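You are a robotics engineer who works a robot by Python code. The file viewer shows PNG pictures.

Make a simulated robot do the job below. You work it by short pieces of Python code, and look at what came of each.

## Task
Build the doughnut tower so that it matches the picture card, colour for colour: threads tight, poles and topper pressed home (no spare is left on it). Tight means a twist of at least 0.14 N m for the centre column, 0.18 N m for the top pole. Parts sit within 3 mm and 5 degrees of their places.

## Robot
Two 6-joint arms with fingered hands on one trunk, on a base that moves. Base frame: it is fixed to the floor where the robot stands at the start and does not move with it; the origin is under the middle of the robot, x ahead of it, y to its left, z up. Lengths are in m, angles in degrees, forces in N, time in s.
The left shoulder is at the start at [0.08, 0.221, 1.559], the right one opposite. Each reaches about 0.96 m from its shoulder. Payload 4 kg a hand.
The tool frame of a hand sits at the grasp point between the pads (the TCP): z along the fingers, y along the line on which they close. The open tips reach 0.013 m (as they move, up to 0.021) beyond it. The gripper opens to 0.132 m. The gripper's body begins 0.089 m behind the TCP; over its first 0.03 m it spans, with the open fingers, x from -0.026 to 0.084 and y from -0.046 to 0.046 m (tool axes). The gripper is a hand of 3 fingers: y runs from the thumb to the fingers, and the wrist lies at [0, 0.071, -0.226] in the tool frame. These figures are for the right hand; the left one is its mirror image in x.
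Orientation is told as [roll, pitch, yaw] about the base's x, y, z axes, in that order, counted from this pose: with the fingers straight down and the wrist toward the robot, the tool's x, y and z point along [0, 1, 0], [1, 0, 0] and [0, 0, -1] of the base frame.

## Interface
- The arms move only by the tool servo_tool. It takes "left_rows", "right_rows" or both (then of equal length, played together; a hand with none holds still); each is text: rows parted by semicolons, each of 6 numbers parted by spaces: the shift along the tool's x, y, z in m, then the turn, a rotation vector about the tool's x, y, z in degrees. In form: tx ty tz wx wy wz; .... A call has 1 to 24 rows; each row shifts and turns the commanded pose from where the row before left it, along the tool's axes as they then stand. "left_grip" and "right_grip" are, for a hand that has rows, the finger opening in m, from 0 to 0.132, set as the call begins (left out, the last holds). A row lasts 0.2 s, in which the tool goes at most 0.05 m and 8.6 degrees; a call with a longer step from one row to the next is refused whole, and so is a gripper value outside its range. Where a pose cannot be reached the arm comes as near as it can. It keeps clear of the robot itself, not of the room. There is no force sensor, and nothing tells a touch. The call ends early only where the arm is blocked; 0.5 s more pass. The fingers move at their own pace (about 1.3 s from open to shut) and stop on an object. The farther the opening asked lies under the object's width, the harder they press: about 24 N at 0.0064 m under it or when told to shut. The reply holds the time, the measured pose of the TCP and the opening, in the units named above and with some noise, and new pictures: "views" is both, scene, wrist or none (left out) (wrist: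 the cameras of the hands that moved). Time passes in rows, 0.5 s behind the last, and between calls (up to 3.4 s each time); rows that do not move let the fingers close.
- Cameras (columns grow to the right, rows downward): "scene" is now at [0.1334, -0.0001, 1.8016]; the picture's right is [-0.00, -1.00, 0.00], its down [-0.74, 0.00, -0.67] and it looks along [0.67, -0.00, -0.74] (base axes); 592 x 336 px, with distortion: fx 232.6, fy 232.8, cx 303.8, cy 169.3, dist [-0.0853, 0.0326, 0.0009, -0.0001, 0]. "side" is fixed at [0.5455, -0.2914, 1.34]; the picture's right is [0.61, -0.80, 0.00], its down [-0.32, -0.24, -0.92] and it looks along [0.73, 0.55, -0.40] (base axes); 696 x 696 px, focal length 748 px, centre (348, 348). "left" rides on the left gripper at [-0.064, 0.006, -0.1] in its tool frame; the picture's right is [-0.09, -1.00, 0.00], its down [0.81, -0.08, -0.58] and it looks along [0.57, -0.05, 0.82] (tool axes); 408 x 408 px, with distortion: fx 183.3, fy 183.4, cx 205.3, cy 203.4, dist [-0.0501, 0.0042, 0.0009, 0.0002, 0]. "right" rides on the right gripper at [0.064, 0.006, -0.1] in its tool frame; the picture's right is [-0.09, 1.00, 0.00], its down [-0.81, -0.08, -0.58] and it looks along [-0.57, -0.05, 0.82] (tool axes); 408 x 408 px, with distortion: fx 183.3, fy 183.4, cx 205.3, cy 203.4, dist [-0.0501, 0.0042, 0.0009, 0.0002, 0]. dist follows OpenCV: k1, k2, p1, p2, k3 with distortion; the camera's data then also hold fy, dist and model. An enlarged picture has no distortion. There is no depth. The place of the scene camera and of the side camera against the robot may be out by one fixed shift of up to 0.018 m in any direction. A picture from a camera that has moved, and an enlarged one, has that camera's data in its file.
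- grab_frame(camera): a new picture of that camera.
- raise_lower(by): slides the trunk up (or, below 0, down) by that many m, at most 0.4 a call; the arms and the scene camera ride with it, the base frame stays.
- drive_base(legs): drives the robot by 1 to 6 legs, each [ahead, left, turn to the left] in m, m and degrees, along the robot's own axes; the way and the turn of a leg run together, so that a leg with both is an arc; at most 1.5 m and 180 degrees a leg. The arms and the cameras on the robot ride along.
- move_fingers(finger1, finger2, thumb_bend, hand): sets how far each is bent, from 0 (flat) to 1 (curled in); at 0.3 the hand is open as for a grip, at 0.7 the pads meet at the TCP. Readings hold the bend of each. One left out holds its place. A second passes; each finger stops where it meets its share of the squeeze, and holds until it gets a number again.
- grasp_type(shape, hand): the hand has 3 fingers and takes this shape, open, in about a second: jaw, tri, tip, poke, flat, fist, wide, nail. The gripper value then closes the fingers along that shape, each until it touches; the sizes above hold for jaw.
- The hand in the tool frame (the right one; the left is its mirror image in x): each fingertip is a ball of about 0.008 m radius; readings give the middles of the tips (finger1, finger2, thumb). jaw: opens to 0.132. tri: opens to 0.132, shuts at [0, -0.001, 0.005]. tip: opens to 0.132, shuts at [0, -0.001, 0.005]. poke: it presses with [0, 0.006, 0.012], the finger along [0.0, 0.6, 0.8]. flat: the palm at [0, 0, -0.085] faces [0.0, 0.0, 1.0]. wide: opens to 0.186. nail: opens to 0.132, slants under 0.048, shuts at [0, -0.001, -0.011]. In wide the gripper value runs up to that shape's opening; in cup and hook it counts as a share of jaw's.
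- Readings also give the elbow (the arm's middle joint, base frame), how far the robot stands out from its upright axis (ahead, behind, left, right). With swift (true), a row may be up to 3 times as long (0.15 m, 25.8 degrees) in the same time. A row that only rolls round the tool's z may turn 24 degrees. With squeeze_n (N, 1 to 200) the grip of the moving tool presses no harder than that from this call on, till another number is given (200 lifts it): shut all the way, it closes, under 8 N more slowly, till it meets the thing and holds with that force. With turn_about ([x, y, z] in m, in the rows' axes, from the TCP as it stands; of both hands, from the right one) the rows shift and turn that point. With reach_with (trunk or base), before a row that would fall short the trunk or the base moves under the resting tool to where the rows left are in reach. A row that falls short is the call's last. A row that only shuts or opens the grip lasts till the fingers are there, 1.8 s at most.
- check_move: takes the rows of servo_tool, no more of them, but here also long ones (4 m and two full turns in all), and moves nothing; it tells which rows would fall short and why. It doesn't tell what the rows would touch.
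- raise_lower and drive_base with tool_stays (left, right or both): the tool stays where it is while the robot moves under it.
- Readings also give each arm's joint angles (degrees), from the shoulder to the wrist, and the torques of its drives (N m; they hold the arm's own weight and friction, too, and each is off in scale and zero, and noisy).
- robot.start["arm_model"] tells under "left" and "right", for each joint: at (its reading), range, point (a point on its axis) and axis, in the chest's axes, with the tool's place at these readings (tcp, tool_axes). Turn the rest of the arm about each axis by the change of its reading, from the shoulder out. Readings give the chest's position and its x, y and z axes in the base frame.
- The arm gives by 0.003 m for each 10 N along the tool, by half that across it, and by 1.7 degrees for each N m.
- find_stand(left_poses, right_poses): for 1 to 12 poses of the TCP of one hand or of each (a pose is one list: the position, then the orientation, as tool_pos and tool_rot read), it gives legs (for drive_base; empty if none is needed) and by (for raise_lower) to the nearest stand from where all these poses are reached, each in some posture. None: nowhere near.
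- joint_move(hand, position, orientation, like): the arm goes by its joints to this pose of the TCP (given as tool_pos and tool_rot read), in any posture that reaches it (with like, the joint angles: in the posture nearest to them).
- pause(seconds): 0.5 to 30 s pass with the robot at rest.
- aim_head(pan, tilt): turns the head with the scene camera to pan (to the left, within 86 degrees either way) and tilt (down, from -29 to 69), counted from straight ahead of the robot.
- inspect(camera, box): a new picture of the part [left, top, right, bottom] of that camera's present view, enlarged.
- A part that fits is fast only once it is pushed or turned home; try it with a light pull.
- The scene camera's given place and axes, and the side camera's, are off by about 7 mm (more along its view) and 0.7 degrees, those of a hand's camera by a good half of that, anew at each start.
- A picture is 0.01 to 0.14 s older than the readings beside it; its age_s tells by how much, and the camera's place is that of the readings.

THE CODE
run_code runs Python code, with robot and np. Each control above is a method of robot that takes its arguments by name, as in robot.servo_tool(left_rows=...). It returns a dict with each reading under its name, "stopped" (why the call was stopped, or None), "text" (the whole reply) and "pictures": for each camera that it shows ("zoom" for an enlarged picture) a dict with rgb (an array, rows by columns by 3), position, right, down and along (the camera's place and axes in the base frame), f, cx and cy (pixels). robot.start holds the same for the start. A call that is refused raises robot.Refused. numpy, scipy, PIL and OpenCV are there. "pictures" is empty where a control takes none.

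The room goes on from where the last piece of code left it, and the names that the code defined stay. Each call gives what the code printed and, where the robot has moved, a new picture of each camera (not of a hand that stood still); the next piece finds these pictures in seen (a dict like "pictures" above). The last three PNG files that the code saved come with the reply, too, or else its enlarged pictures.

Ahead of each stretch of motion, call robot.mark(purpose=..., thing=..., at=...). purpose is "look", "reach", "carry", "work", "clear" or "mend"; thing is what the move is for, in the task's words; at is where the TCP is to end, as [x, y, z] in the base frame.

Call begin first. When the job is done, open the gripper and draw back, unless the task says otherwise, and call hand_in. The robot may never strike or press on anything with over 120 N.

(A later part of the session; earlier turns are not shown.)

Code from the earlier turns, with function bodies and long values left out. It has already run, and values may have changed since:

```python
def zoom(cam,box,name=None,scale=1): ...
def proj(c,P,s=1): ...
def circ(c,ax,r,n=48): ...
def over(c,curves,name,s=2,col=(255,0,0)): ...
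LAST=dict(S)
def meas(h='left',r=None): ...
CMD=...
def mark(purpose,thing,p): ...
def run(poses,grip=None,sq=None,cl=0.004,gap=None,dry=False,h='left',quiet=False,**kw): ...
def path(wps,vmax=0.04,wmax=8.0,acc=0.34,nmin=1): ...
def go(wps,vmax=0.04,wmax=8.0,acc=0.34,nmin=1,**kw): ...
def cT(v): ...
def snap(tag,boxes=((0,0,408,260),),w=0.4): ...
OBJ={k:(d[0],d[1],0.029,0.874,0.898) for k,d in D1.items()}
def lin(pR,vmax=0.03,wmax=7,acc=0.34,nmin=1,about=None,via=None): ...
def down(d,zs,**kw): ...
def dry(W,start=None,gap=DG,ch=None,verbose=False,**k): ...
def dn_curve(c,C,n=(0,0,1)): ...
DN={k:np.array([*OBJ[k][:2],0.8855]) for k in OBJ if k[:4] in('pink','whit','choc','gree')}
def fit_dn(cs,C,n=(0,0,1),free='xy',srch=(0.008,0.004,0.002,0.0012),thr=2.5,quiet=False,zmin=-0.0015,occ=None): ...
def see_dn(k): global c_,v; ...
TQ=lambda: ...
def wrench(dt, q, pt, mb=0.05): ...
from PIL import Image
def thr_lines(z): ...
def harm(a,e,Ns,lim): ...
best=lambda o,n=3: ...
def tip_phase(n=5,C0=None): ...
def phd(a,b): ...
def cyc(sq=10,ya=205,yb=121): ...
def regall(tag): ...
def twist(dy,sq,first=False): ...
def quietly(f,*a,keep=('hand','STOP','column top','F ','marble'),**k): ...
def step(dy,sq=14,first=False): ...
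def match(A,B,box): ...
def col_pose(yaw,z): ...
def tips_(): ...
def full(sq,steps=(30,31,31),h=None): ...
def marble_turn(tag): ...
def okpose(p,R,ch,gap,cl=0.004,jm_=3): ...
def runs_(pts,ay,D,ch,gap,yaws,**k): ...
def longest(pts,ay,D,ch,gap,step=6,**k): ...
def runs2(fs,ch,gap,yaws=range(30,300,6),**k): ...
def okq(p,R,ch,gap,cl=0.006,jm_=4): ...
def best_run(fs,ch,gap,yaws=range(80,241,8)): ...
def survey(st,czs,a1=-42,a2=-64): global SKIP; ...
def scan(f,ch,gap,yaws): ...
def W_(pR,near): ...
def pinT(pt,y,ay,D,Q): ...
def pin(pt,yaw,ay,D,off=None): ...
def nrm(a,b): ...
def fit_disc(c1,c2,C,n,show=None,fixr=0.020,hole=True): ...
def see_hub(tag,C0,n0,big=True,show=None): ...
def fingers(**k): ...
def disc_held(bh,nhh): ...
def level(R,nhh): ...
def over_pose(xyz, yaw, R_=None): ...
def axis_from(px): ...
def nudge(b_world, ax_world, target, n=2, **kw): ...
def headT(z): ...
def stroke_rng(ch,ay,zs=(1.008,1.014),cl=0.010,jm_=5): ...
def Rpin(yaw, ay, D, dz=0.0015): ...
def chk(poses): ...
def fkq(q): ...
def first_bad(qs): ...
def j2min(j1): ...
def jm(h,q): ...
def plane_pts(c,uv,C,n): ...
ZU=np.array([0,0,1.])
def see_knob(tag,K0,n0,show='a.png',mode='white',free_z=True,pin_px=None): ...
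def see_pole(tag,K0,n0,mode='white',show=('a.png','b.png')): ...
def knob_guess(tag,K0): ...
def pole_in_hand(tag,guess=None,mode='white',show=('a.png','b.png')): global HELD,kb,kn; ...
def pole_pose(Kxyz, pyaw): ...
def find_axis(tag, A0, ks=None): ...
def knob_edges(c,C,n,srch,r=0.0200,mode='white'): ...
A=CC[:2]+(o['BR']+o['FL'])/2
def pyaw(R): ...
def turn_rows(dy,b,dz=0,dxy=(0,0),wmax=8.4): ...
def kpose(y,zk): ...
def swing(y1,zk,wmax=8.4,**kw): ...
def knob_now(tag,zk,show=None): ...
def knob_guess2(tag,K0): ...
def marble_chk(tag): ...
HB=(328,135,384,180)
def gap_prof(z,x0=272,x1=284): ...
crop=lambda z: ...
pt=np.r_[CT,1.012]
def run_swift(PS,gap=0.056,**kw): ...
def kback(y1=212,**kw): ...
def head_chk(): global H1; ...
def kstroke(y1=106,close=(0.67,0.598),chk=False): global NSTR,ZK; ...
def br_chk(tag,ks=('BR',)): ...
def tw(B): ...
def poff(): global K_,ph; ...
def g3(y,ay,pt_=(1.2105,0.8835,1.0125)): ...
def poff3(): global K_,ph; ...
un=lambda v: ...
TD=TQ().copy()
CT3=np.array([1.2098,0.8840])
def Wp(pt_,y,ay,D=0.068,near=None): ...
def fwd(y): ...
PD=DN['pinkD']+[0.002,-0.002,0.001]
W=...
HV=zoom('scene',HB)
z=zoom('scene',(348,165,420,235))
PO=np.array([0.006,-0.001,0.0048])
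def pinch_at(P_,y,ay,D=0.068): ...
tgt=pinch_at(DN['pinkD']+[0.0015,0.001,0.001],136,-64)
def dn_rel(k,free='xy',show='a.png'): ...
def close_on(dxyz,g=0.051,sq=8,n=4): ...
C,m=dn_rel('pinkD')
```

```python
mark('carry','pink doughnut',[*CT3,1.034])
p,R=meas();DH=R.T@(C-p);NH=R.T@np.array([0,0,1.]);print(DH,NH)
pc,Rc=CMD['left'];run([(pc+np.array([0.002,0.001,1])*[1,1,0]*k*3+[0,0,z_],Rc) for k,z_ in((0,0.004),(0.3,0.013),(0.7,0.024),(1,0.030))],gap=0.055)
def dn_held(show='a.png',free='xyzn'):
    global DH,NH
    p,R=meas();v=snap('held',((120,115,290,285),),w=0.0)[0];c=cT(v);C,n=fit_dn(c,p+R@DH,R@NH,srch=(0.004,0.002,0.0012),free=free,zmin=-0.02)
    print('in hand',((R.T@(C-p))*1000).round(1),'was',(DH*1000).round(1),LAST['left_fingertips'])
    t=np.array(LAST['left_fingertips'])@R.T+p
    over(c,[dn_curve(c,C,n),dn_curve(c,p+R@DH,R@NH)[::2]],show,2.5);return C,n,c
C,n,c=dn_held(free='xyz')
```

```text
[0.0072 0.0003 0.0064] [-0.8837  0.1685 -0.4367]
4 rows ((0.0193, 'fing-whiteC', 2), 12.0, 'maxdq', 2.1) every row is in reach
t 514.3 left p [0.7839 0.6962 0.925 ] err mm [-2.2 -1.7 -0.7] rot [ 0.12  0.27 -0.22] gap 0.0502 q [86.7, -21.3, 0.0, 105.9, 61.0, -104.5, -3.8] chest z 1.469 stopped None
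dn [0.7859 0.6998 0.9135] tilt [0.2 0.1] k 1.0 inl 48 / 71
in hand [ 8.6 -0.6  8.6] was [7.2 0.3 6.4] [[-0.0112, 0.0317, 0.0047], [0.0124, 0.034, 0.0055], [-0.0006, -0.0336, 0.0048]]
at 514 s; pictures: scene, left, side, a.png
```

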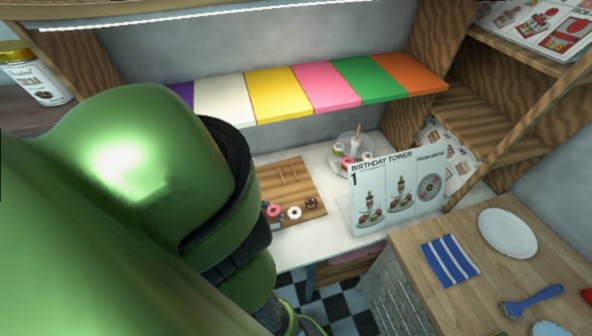

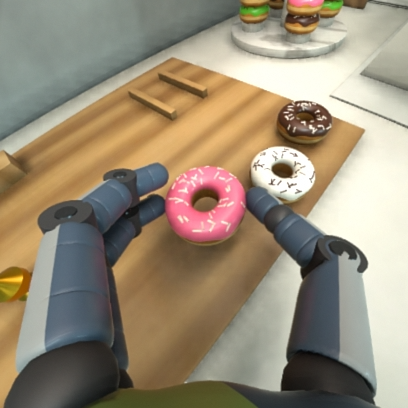

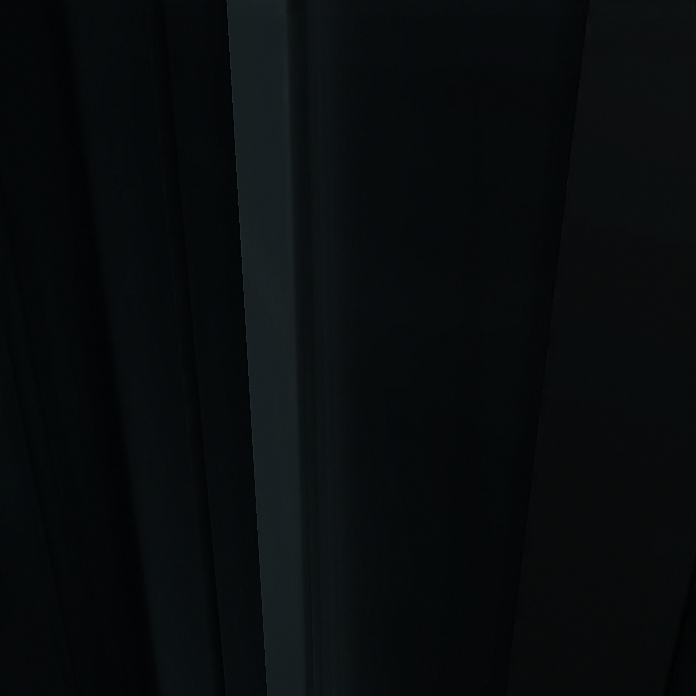

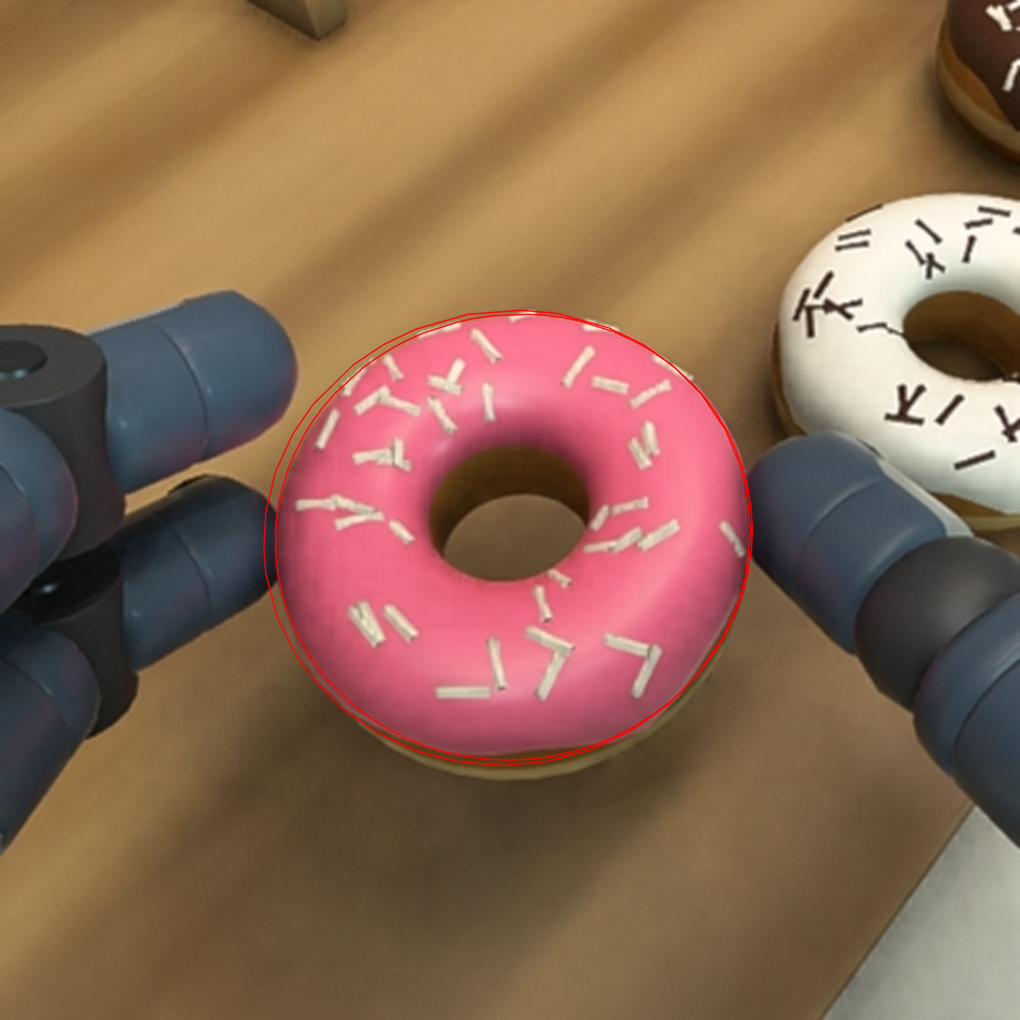

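```python
DH=np.array([0.0076,-0.0003,0.0058])
def ringN(c,n,k=12):
    n=un(n);e1=un(np.cross(n,[0,1,0]));e2=np.cross(n,e1);t=np.linspace(0,2*np.pi,k,endpoint=False)
    return np.hstack([c+0.0175*(np.outer(np.cos(t),e1)+np.outer(np.sin(t),e2)),np.full((k,1),0.0115)])
HELD=ringN(DH,NH);OBJ.pop('pinkD',None);SKIP={'colstud'}
def Wd(P_,y,ay): return W_(pin(P_,y,ay,0.068,off=DH),y)
AX=np.array([1.2095,0.8842])
W=[Wd([0.95,0.775,1.02],134,-64),Wd([1.12,0.842,1.112],148,-67),Wd([*AX+[0.0012,0.0005],1.124],152,-66)]
print(dry(W,gap=0.052,verbose=True));print(chk(path(W)))
```

```text
1 [0.7964 0.703  0.9327] [  82.  -21.    0.  107.   62. -102.   -1.] 0.021 fing-whiteC
2 [0.8171 0.713  0.9466] [ 77. -20.   0. 109.  63. -99.   4.] 0.028 held-whiteC
3 [0.8477 0.7276 0.9667] [ 70. -19.   0. 111.  64. -94.  10.] 0.047 held-whiteC
4 [0.8787 0.7419 0.9864] [ 63. -17.   0. 113.  64. -90.  16.] 0.068 held-whiteC
5 [0.9101 0.7559 1.0058] [ 57. -14.   0. 114.  63. -87.  22.] 0.087 held-chocC
6 [0.9418 0.7696 1.0248] [ 52. -11.   0. 114.  61. -84.  28.] 0.107 held-chocC
7 [0.9736 0.7828 1.044 ] [ 47.  -7.   0. 114.  59. -81.  34.] 0.085 fing-card
8 [1.0053 0.795  1.0641] [ 41.  -4.   0. 114.  56. -76.  40.] 0.067 fing-card
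9 [1.0372 0.807  1.084 ] [ 36.  -1.   0. 113.  51. -71.  46.] 0.045 palm-card
10 [1.0699 0.8193 1.1023] [ 31.   3.   0. 112.  45. -66.  53.] 0.029 palm-card
11 [1.1039 0.8327 1.117 ] [ 26.   7.   0. 109.  39. -61.  60.] 0.032 cam-shelf
12 [1.1393 0.848  1.1249] [ 23.  12.   0. 103.  34. -58.  64.] 0.024 cam-shelf
13 [1.1748 0.8644 1.1306] [ 20.  18.   0.  97.  30. -55.  68.] 0.012 held-toppole
14 [1.1987 0.8761 1.1329] [ 19.  22.   0.  91.  29. -54.  69.] 0.009 held-toppole
15 [1.2107 0.8822 1.1332] [ 19.  24.   0.  88.  28. -53.  70.] 0.011 held-toppole
(15, ((0.0087, 'held-toppole', 14), 13.4, 'maxdq', 7.2))
every row is in reach
at 514 s; pictures: scene, side
```

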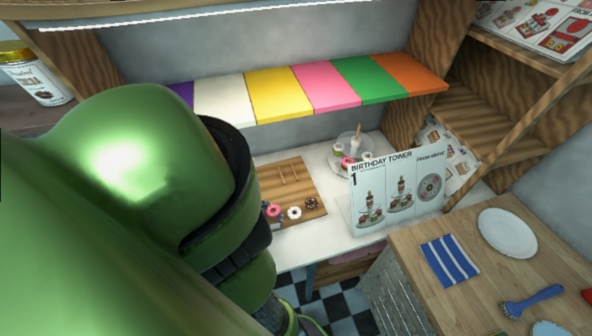

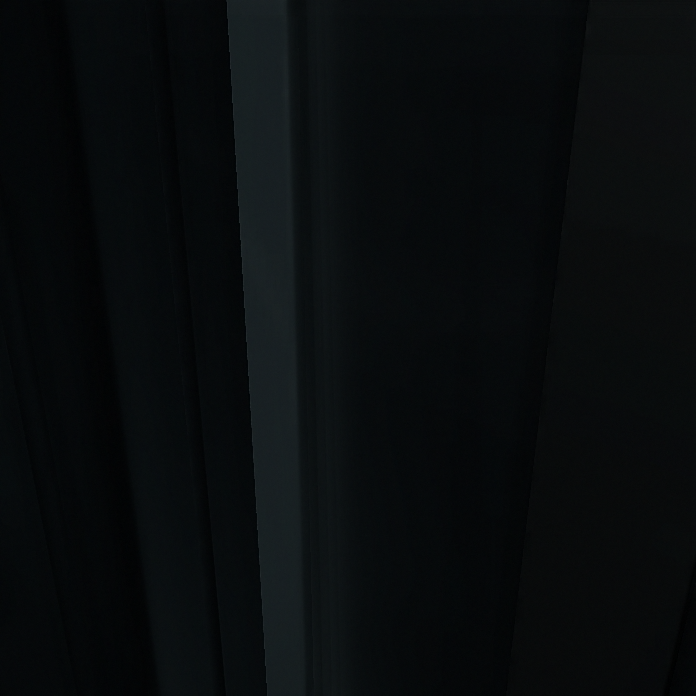

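```python
go(W,vmax=0.036,acc=0.3,gap=0.052)
def over_pole(show='a.png',box=(120,115,290,345),zc=None):
    p,R=meas();c=cT(snap('op',(box,),w=0.0)[0]);D_=p+R@DH
    print('doughnut at',D_.round(4),'tilt',np.degrees(R@NH)[:2].round(1))
    over(c,[dn_curve(c,D_,R@NH),circ(np.r_[AX,1.1035],ZU,0.0028),circ(np.r_[AX,1.0935],ZU,0.006),circ(np.r_[AX,1.0155],ZU,0.0201,60),circ(D_,R@NH,0.009)],show,2.5);return c,D_
c,D_=over_pole()
```

```text
17 rows ((0.0087, 'held-toppole', 15), 13.1, 'maxdq', 6.2) every row is in reach
t 518.9 left p [1.2091 0.8821 1.1322] err mm [-1.5 -0.1 -1. ] rot [0.05 0.16 0.03] gap 0.0501 q [18.8, 22.8, 0.0, 90.1, 27.9, -53.3, 69.9] chest z 1.469 stopped None
doughnut at [1.2091 0.8846 1.123 ] tilt [-0.9 -1.7]
at 519 s; pictures: scene, left, side, a.png
```

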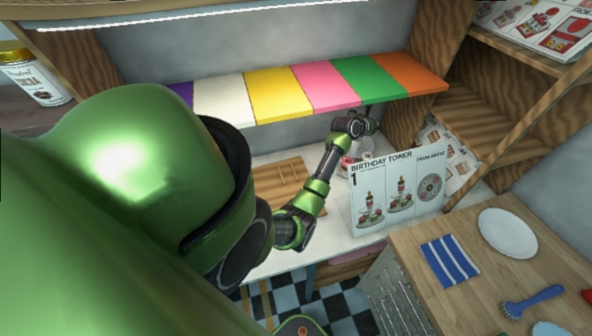

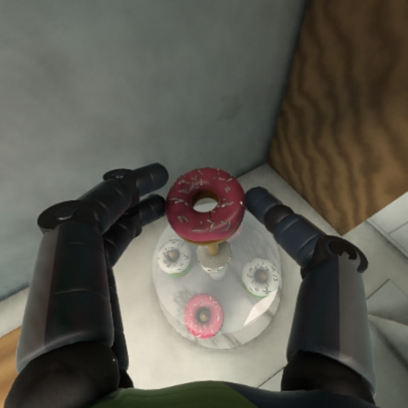

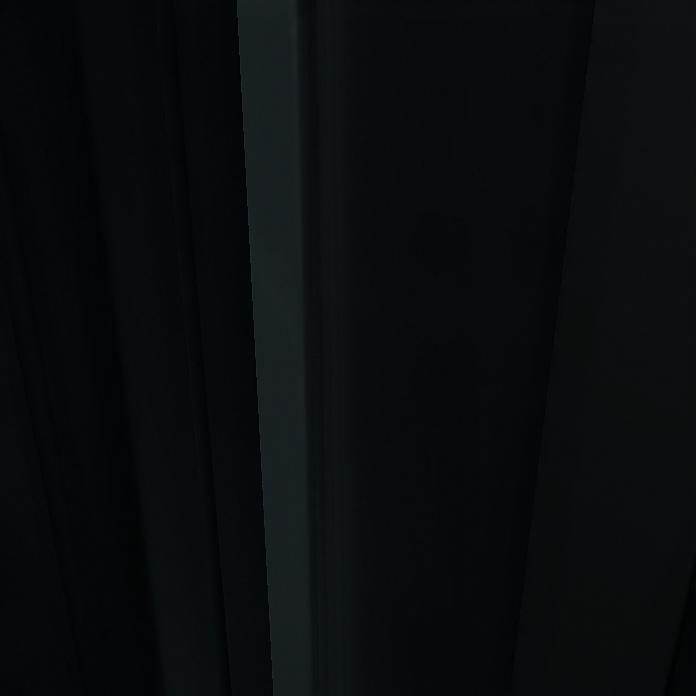

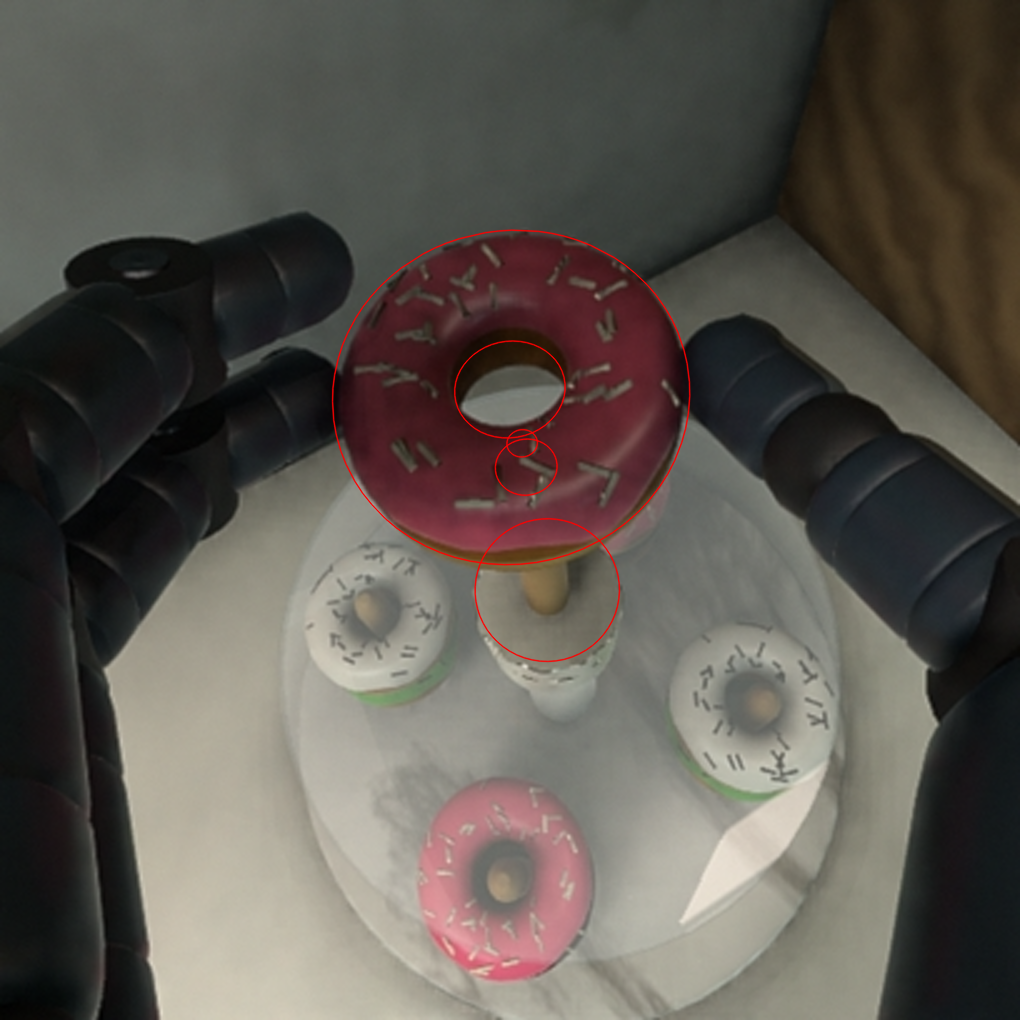

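```python
SKIP={'colstud','toppole','knob'}
OFF=np.array([0.0013,0.0001])
go([Wd([*AX+OFF,1.092],149,-65)],vmax=0.012,acc=0.4,gap=0.052)
c,D_=over_pole(box=(130,130,280,300))
```

```text
5 rows ((0.0164, 'wrist-shelf', 1), 47.8, 'maxdq', 1.9) every row is in reach
t 520.2 left p [1.2079 0.8811 1.1003] err mm [-2.8 -0.9 -1. ] rot [-0.07 -0.06  0.1 ] gap 0.0501 q [20.0, 21.9, 0.0, 86.7, 33.6, -52.3, 63.7] chest z 1.469 stopped None
doughnut at [1.208  0.8834 1.091 ] tilt [-0.7 -0.6]
at 520 s; pictures: scene, left, side, a.png
```

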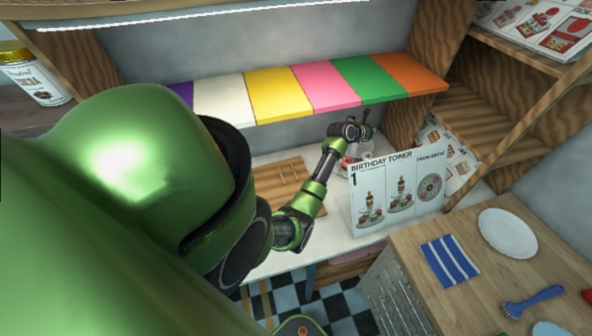

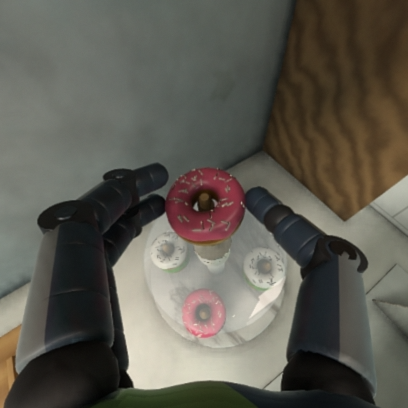

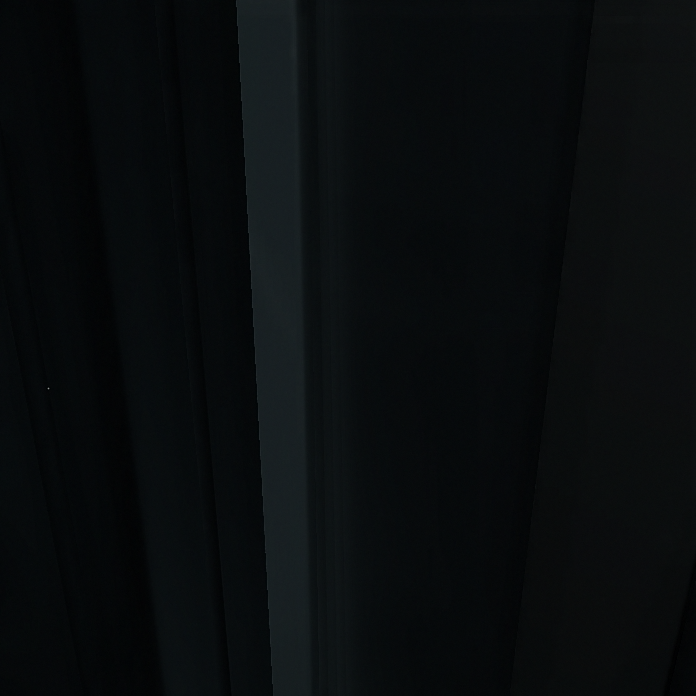

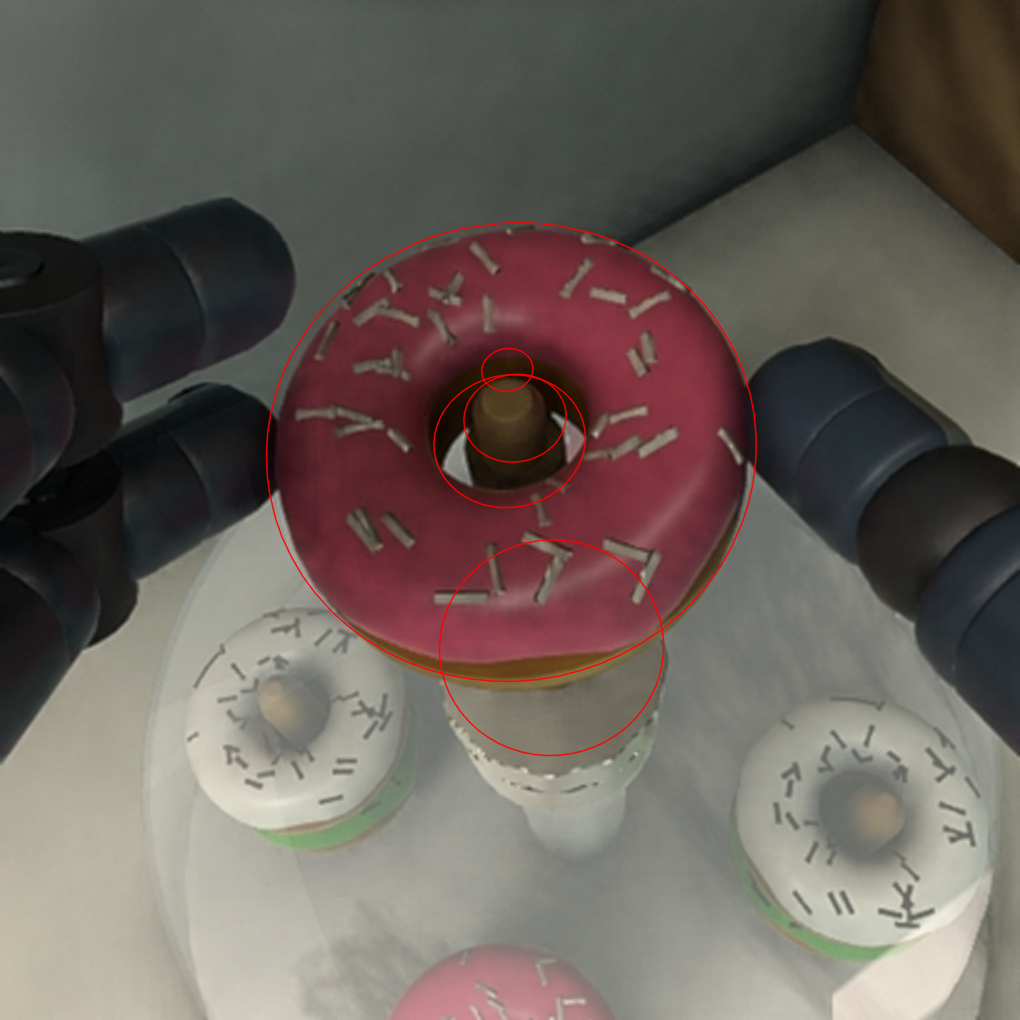

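```python
OFF=np.array([0.0015,-0.0006])
go([Wd([*AX+OFF,1.030],142,-64)],vmax=0.016,acc=0.35,gap=0.052)
c,D_=over_pole(box=(130,90,280,290))
```

```text
6 rows ((0.0169, 'held-hub', 6), 47.4, 'maxdq', 4.1) every row is in reach
t 521.7 left p [1.2088 0.8805 1.0402] err mm [-1.9 -0.9  0.9] rot [-0.24 -0.1   0.38] gap 0.0501 q [22.8, 21.6, 0.0, 77.5, 46.0, -51.7, 47.9] chest z 1.469 stopped None
doughnut at [1.2091 0.8827 1.0309] tilt [-0.2  0.4]
at 522 s; pictures: scene, left, side, a.png
```

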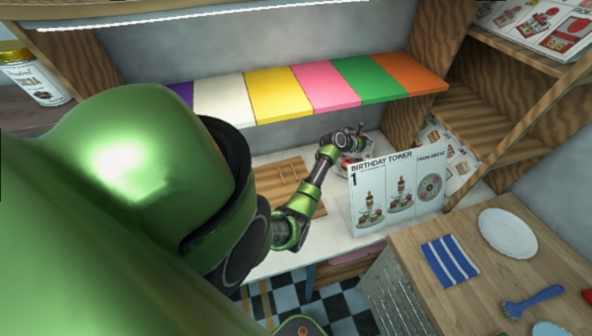

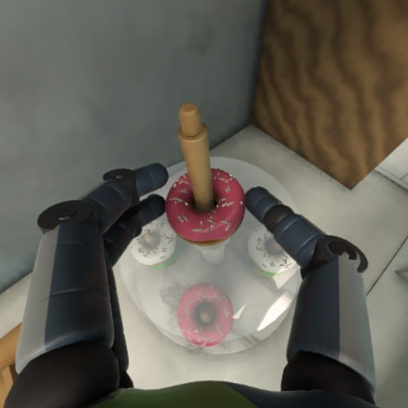

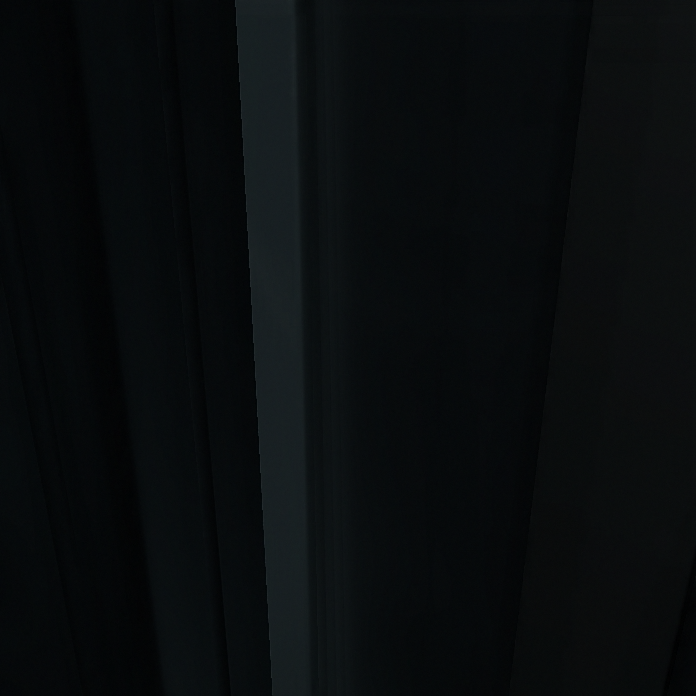

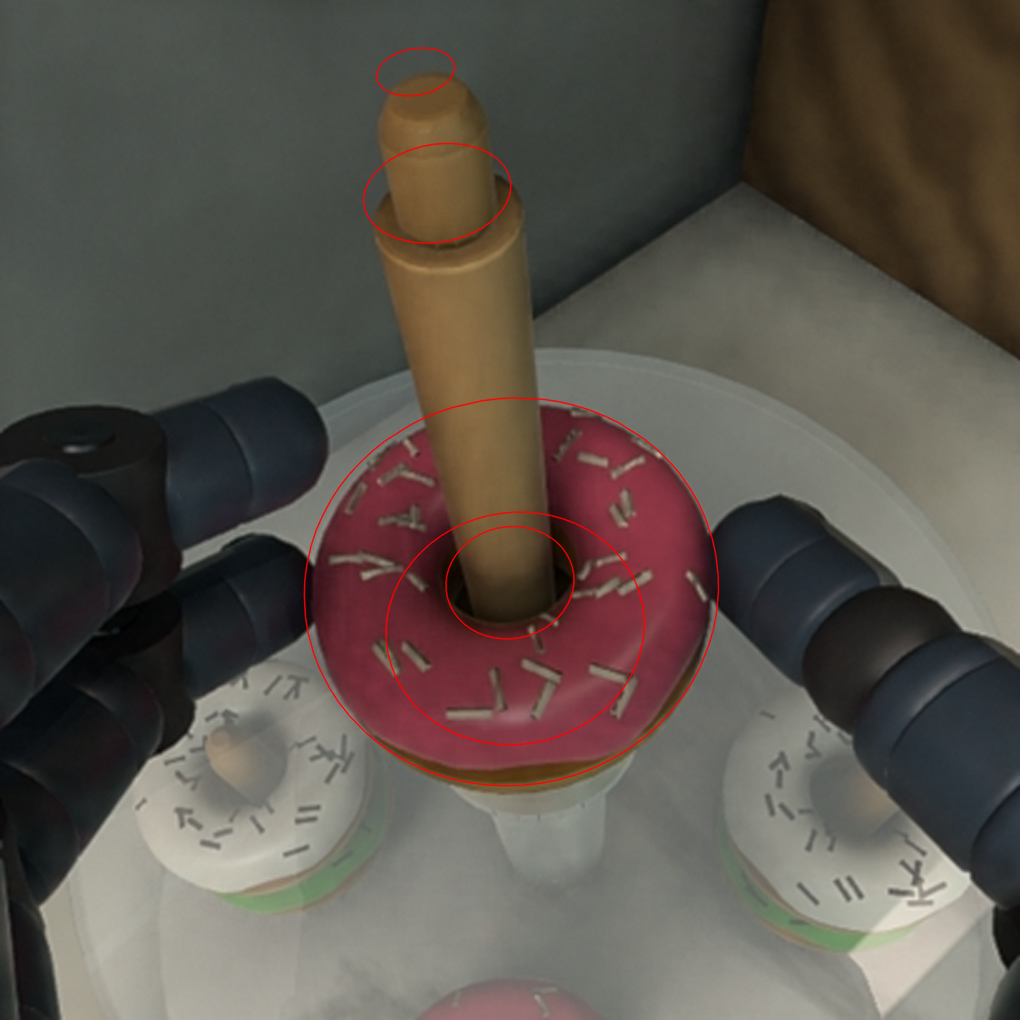

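```python
o=br_chk('m',('FL','BL'));print(A)
```

```text
marble FL 5.2 [-1.4 -1.1] | BL 7.4 [-1.3 -0.7] | 
[1.2099 0.8832]
at 522 s; pictures: b.png
```

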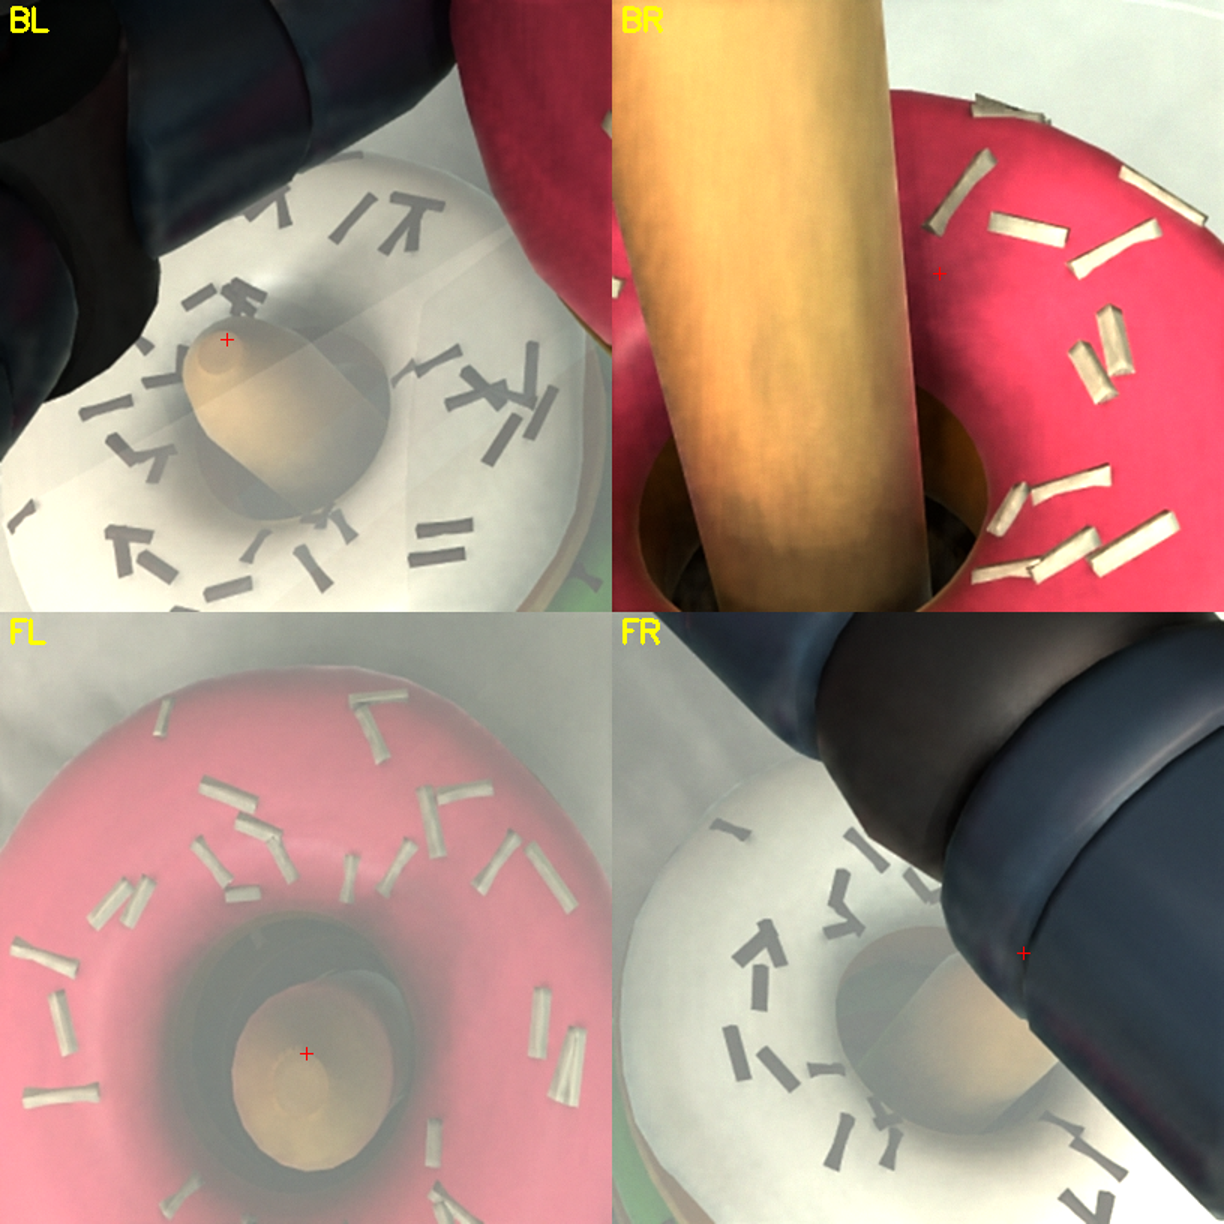

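```python
down((0,0),(0.003,0.0048),gap=0.052)
c,D_=over_pole(box=(130,90,280,290),show='b.png')
HELD=None;OBJ['t1']=(1.2095,0.8832,0.029,1.015,1.0385);SKIP={'colstud'};AX=np.array([1.2092,0.8828])
def Wq(P_,y,ay): return W_(pinch_at(P_,y,ay),y)
def leave(zc):
    a=np.r_[AX,zc]
    return [Wq(a-fwd(140)*0.030+[0,0,0.004],137,-63),Wq([1.135,0.838,zc+0.008],130,-62)]
WL=leave(1.028);print(dry(WL,gap=0.072))
mark('clear','pink doughnut',WL[-1][:3])
pc,Rc=CMD['left'];run([(pc,Rc)]*2+path(WL,vmax=0.03),grip=0.072,gap=0.072,cl=0.003)
def see_top(zs,show='a.png'):
    c0=cT(snap('top',((0,0,408,408),),w=0)[0]);m=proj(c0,np.array([[*AX,1.06]]))[0];b=np.clip([m[0]-70,m[1]-70,m[0]+70,m[1]+70],0,408)
    c=cT(snap('top',(tuple(b),),w=0)[0]);over(c,[dn_curve(c,np.r_[AX,z_]) for z_ in zs]+[circ(np.r_[AX,1.1025],ZU,0.0028),circ(np.r_[AX,1.0925],ZU,0.006)],show,2.5);return c
c=see_top([1.0262])
```

```text
2 rows ((0.0121, 'held-hub', 2), 47.5, 'maxdq', 0.3) every row is in reach
t 522.6 left p [1.2087 0.881  1.0336] err mm [-2.1 -0.4 -0.9] rot [-0.24 -0.1   0.38] gap 0.0501 q [22.8, 21.6, 0.0, 76.6, 46.5, -51.1, 47.1] chest z 1.469 stopped None
doughnut at [1.2089 0.8832 1.0243] tilt [-0.2  0.4]
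(5, ((0.0063, 'fing-t1', 1), 37.9, 'maxdq', 6.9))
8 rows ((0.006, 'fing-t1', 3), 37.9, 'maxdq', 5.5) every row is in reach
t 525.5 left p [1.1318 0.836  1.0426] err mm [-2.3 -1.  -1. ] rot [-0.32  0.25  0.06] gap 0.0707 q [31.4, 12.3, 0.0, 92.5, 54.0, -72.4, 39.7] chest z 1.469 stopped None
at 526 s; pictures: scene, left, side, b.png, a.png
```

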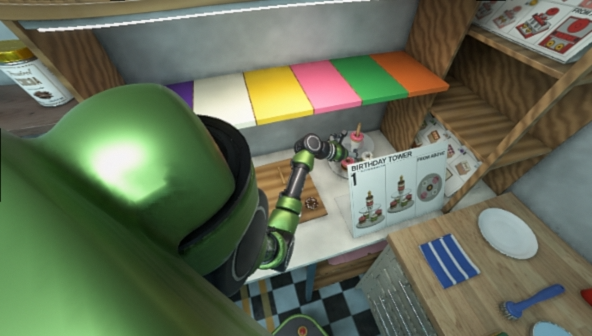

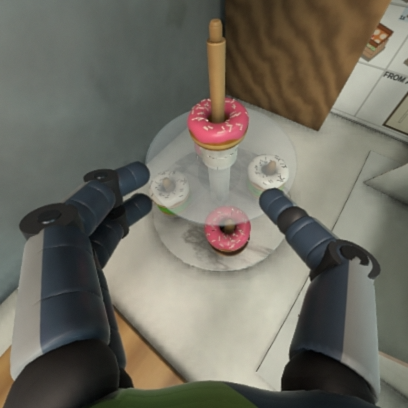

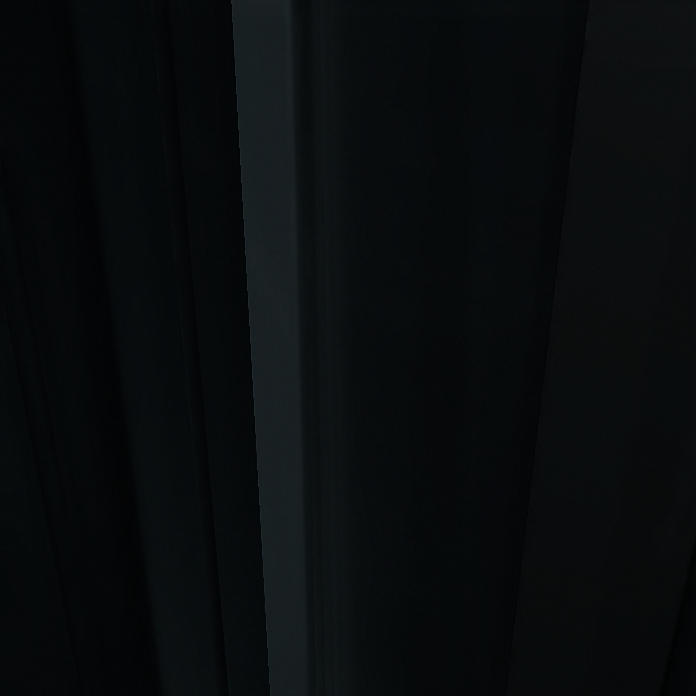

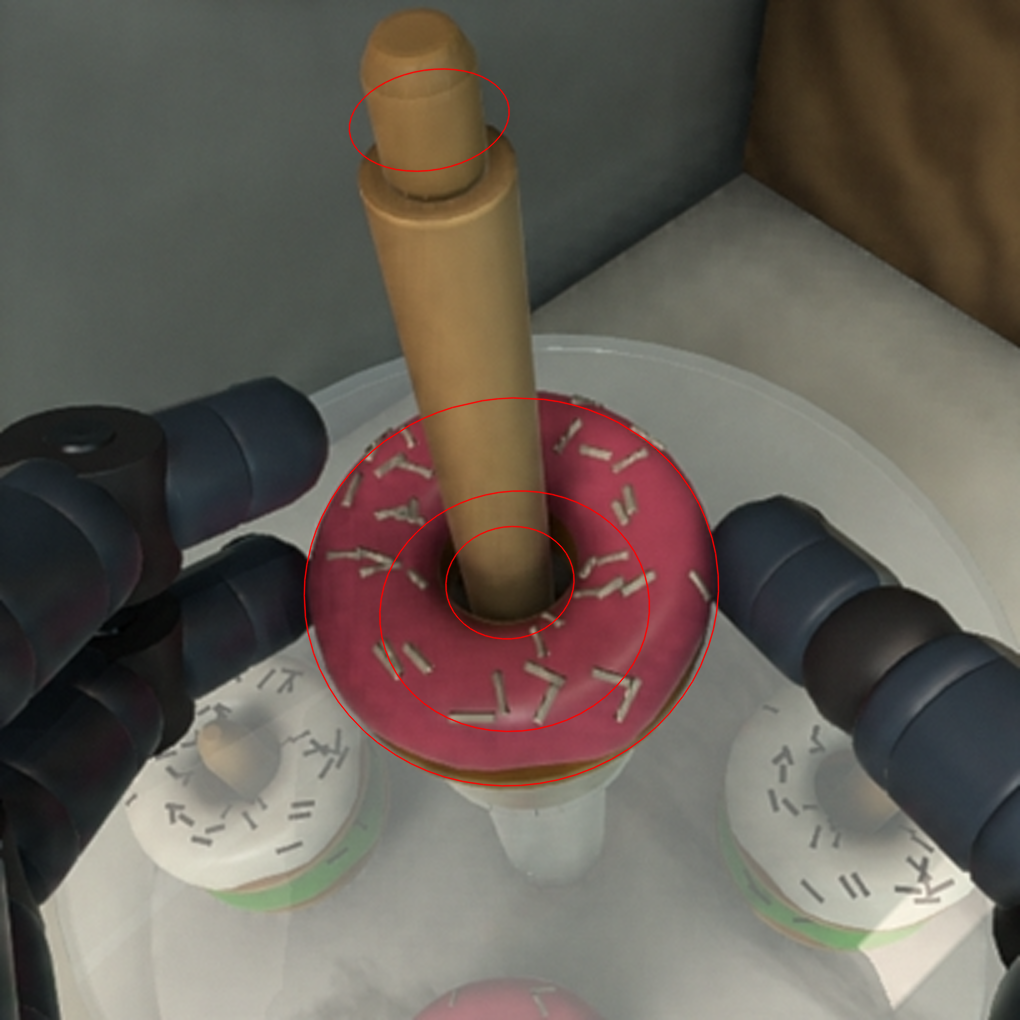

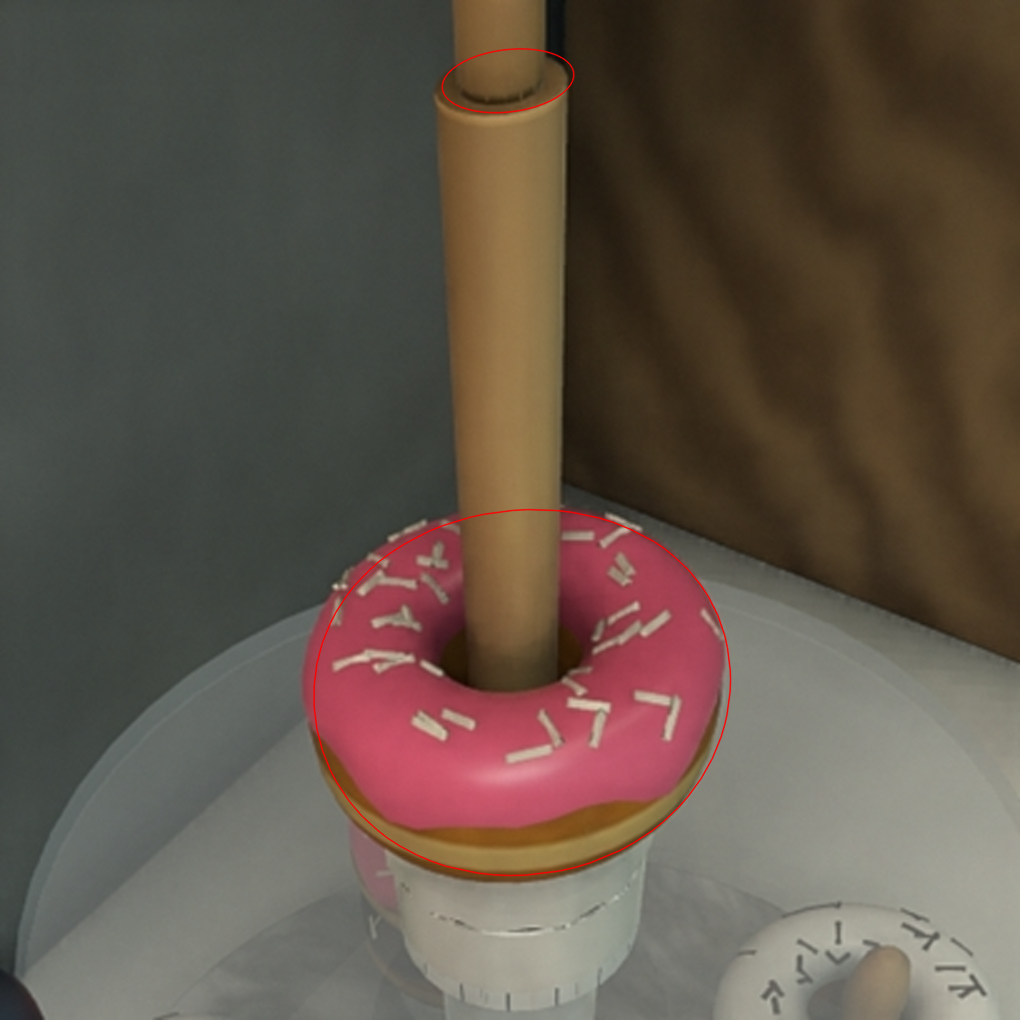

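```python
def reach_dn(k,name,y,mids):
    global SKIP,C,m
    SKIP={'colstud'};P_=DN[k]+[0.001,0.0,0.001];mark('reach',name,P_)
    W=mids+[Wq(P_-fwd(y)*0.008+[0,0,0.035],y,-64)];print(dry(W,gap=0.072));go(W,gap=0.072)
    see_dn(k);SKIP={'colstud',k}
    run(lin(pinch_at(DN[k]+[0.001,0.0003,0.0015],y,-64),0.014,6,0.4),gap=0.072)
    C,m=dn_rel(k,show='b.png')
reach_dn('whiteC','white doughnut',126,[Wq([1.0,0.785,1.0],126,-63)])
```

```text
(11, ((0.0186, 'fing-whiteC', 11), 14.1, 'maxdq', 5.7))
11 rows ((0.0186, 'fing-whiteC', 11), 14.1, 'maxdq', 5.7) every row is in reach
t 528.8 left p [0.8546 0.6741 0.9289] err mm [-3.  -2.6 -1.2] rot [ 0.08  0.19 -0.12] gap 0.0707 q [72.7, -21.7, 0.0, 107.0, 61.9, -101.5, -1.2] chest z 1.468 stopped None
dn [0.8642 0.6809 0.8865] tilt [0. 0.] k 1.0 inl 46 / 47
moved mm [-0.1 -1.6  0. ]
5 rows ((0.0385, 'palm-table', 5), 15.7, 'maxdq', 2.1) every row is in reach
t 530.3 left p [0.8608 0.6783 0.8957] err mm [-3.1 -1.9  0.1] rot [ 0.08  0.19 -0.12] gap 0.0707 q [71.1, -20.1, 0.0, 100.0, 61.5, -97.5, -5.3] chest z 1.468 stopped None
dn [0.8634 0.6808 0.8865] tilt [0. 0.] k 1.0 inl 46 / 49
tips z [0.9112 0.8907 0.8866] doughnut across 1.5 along -0.6 dz -2.2
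at 530 s; pictures: scene, left, side, a.png, b.png
```

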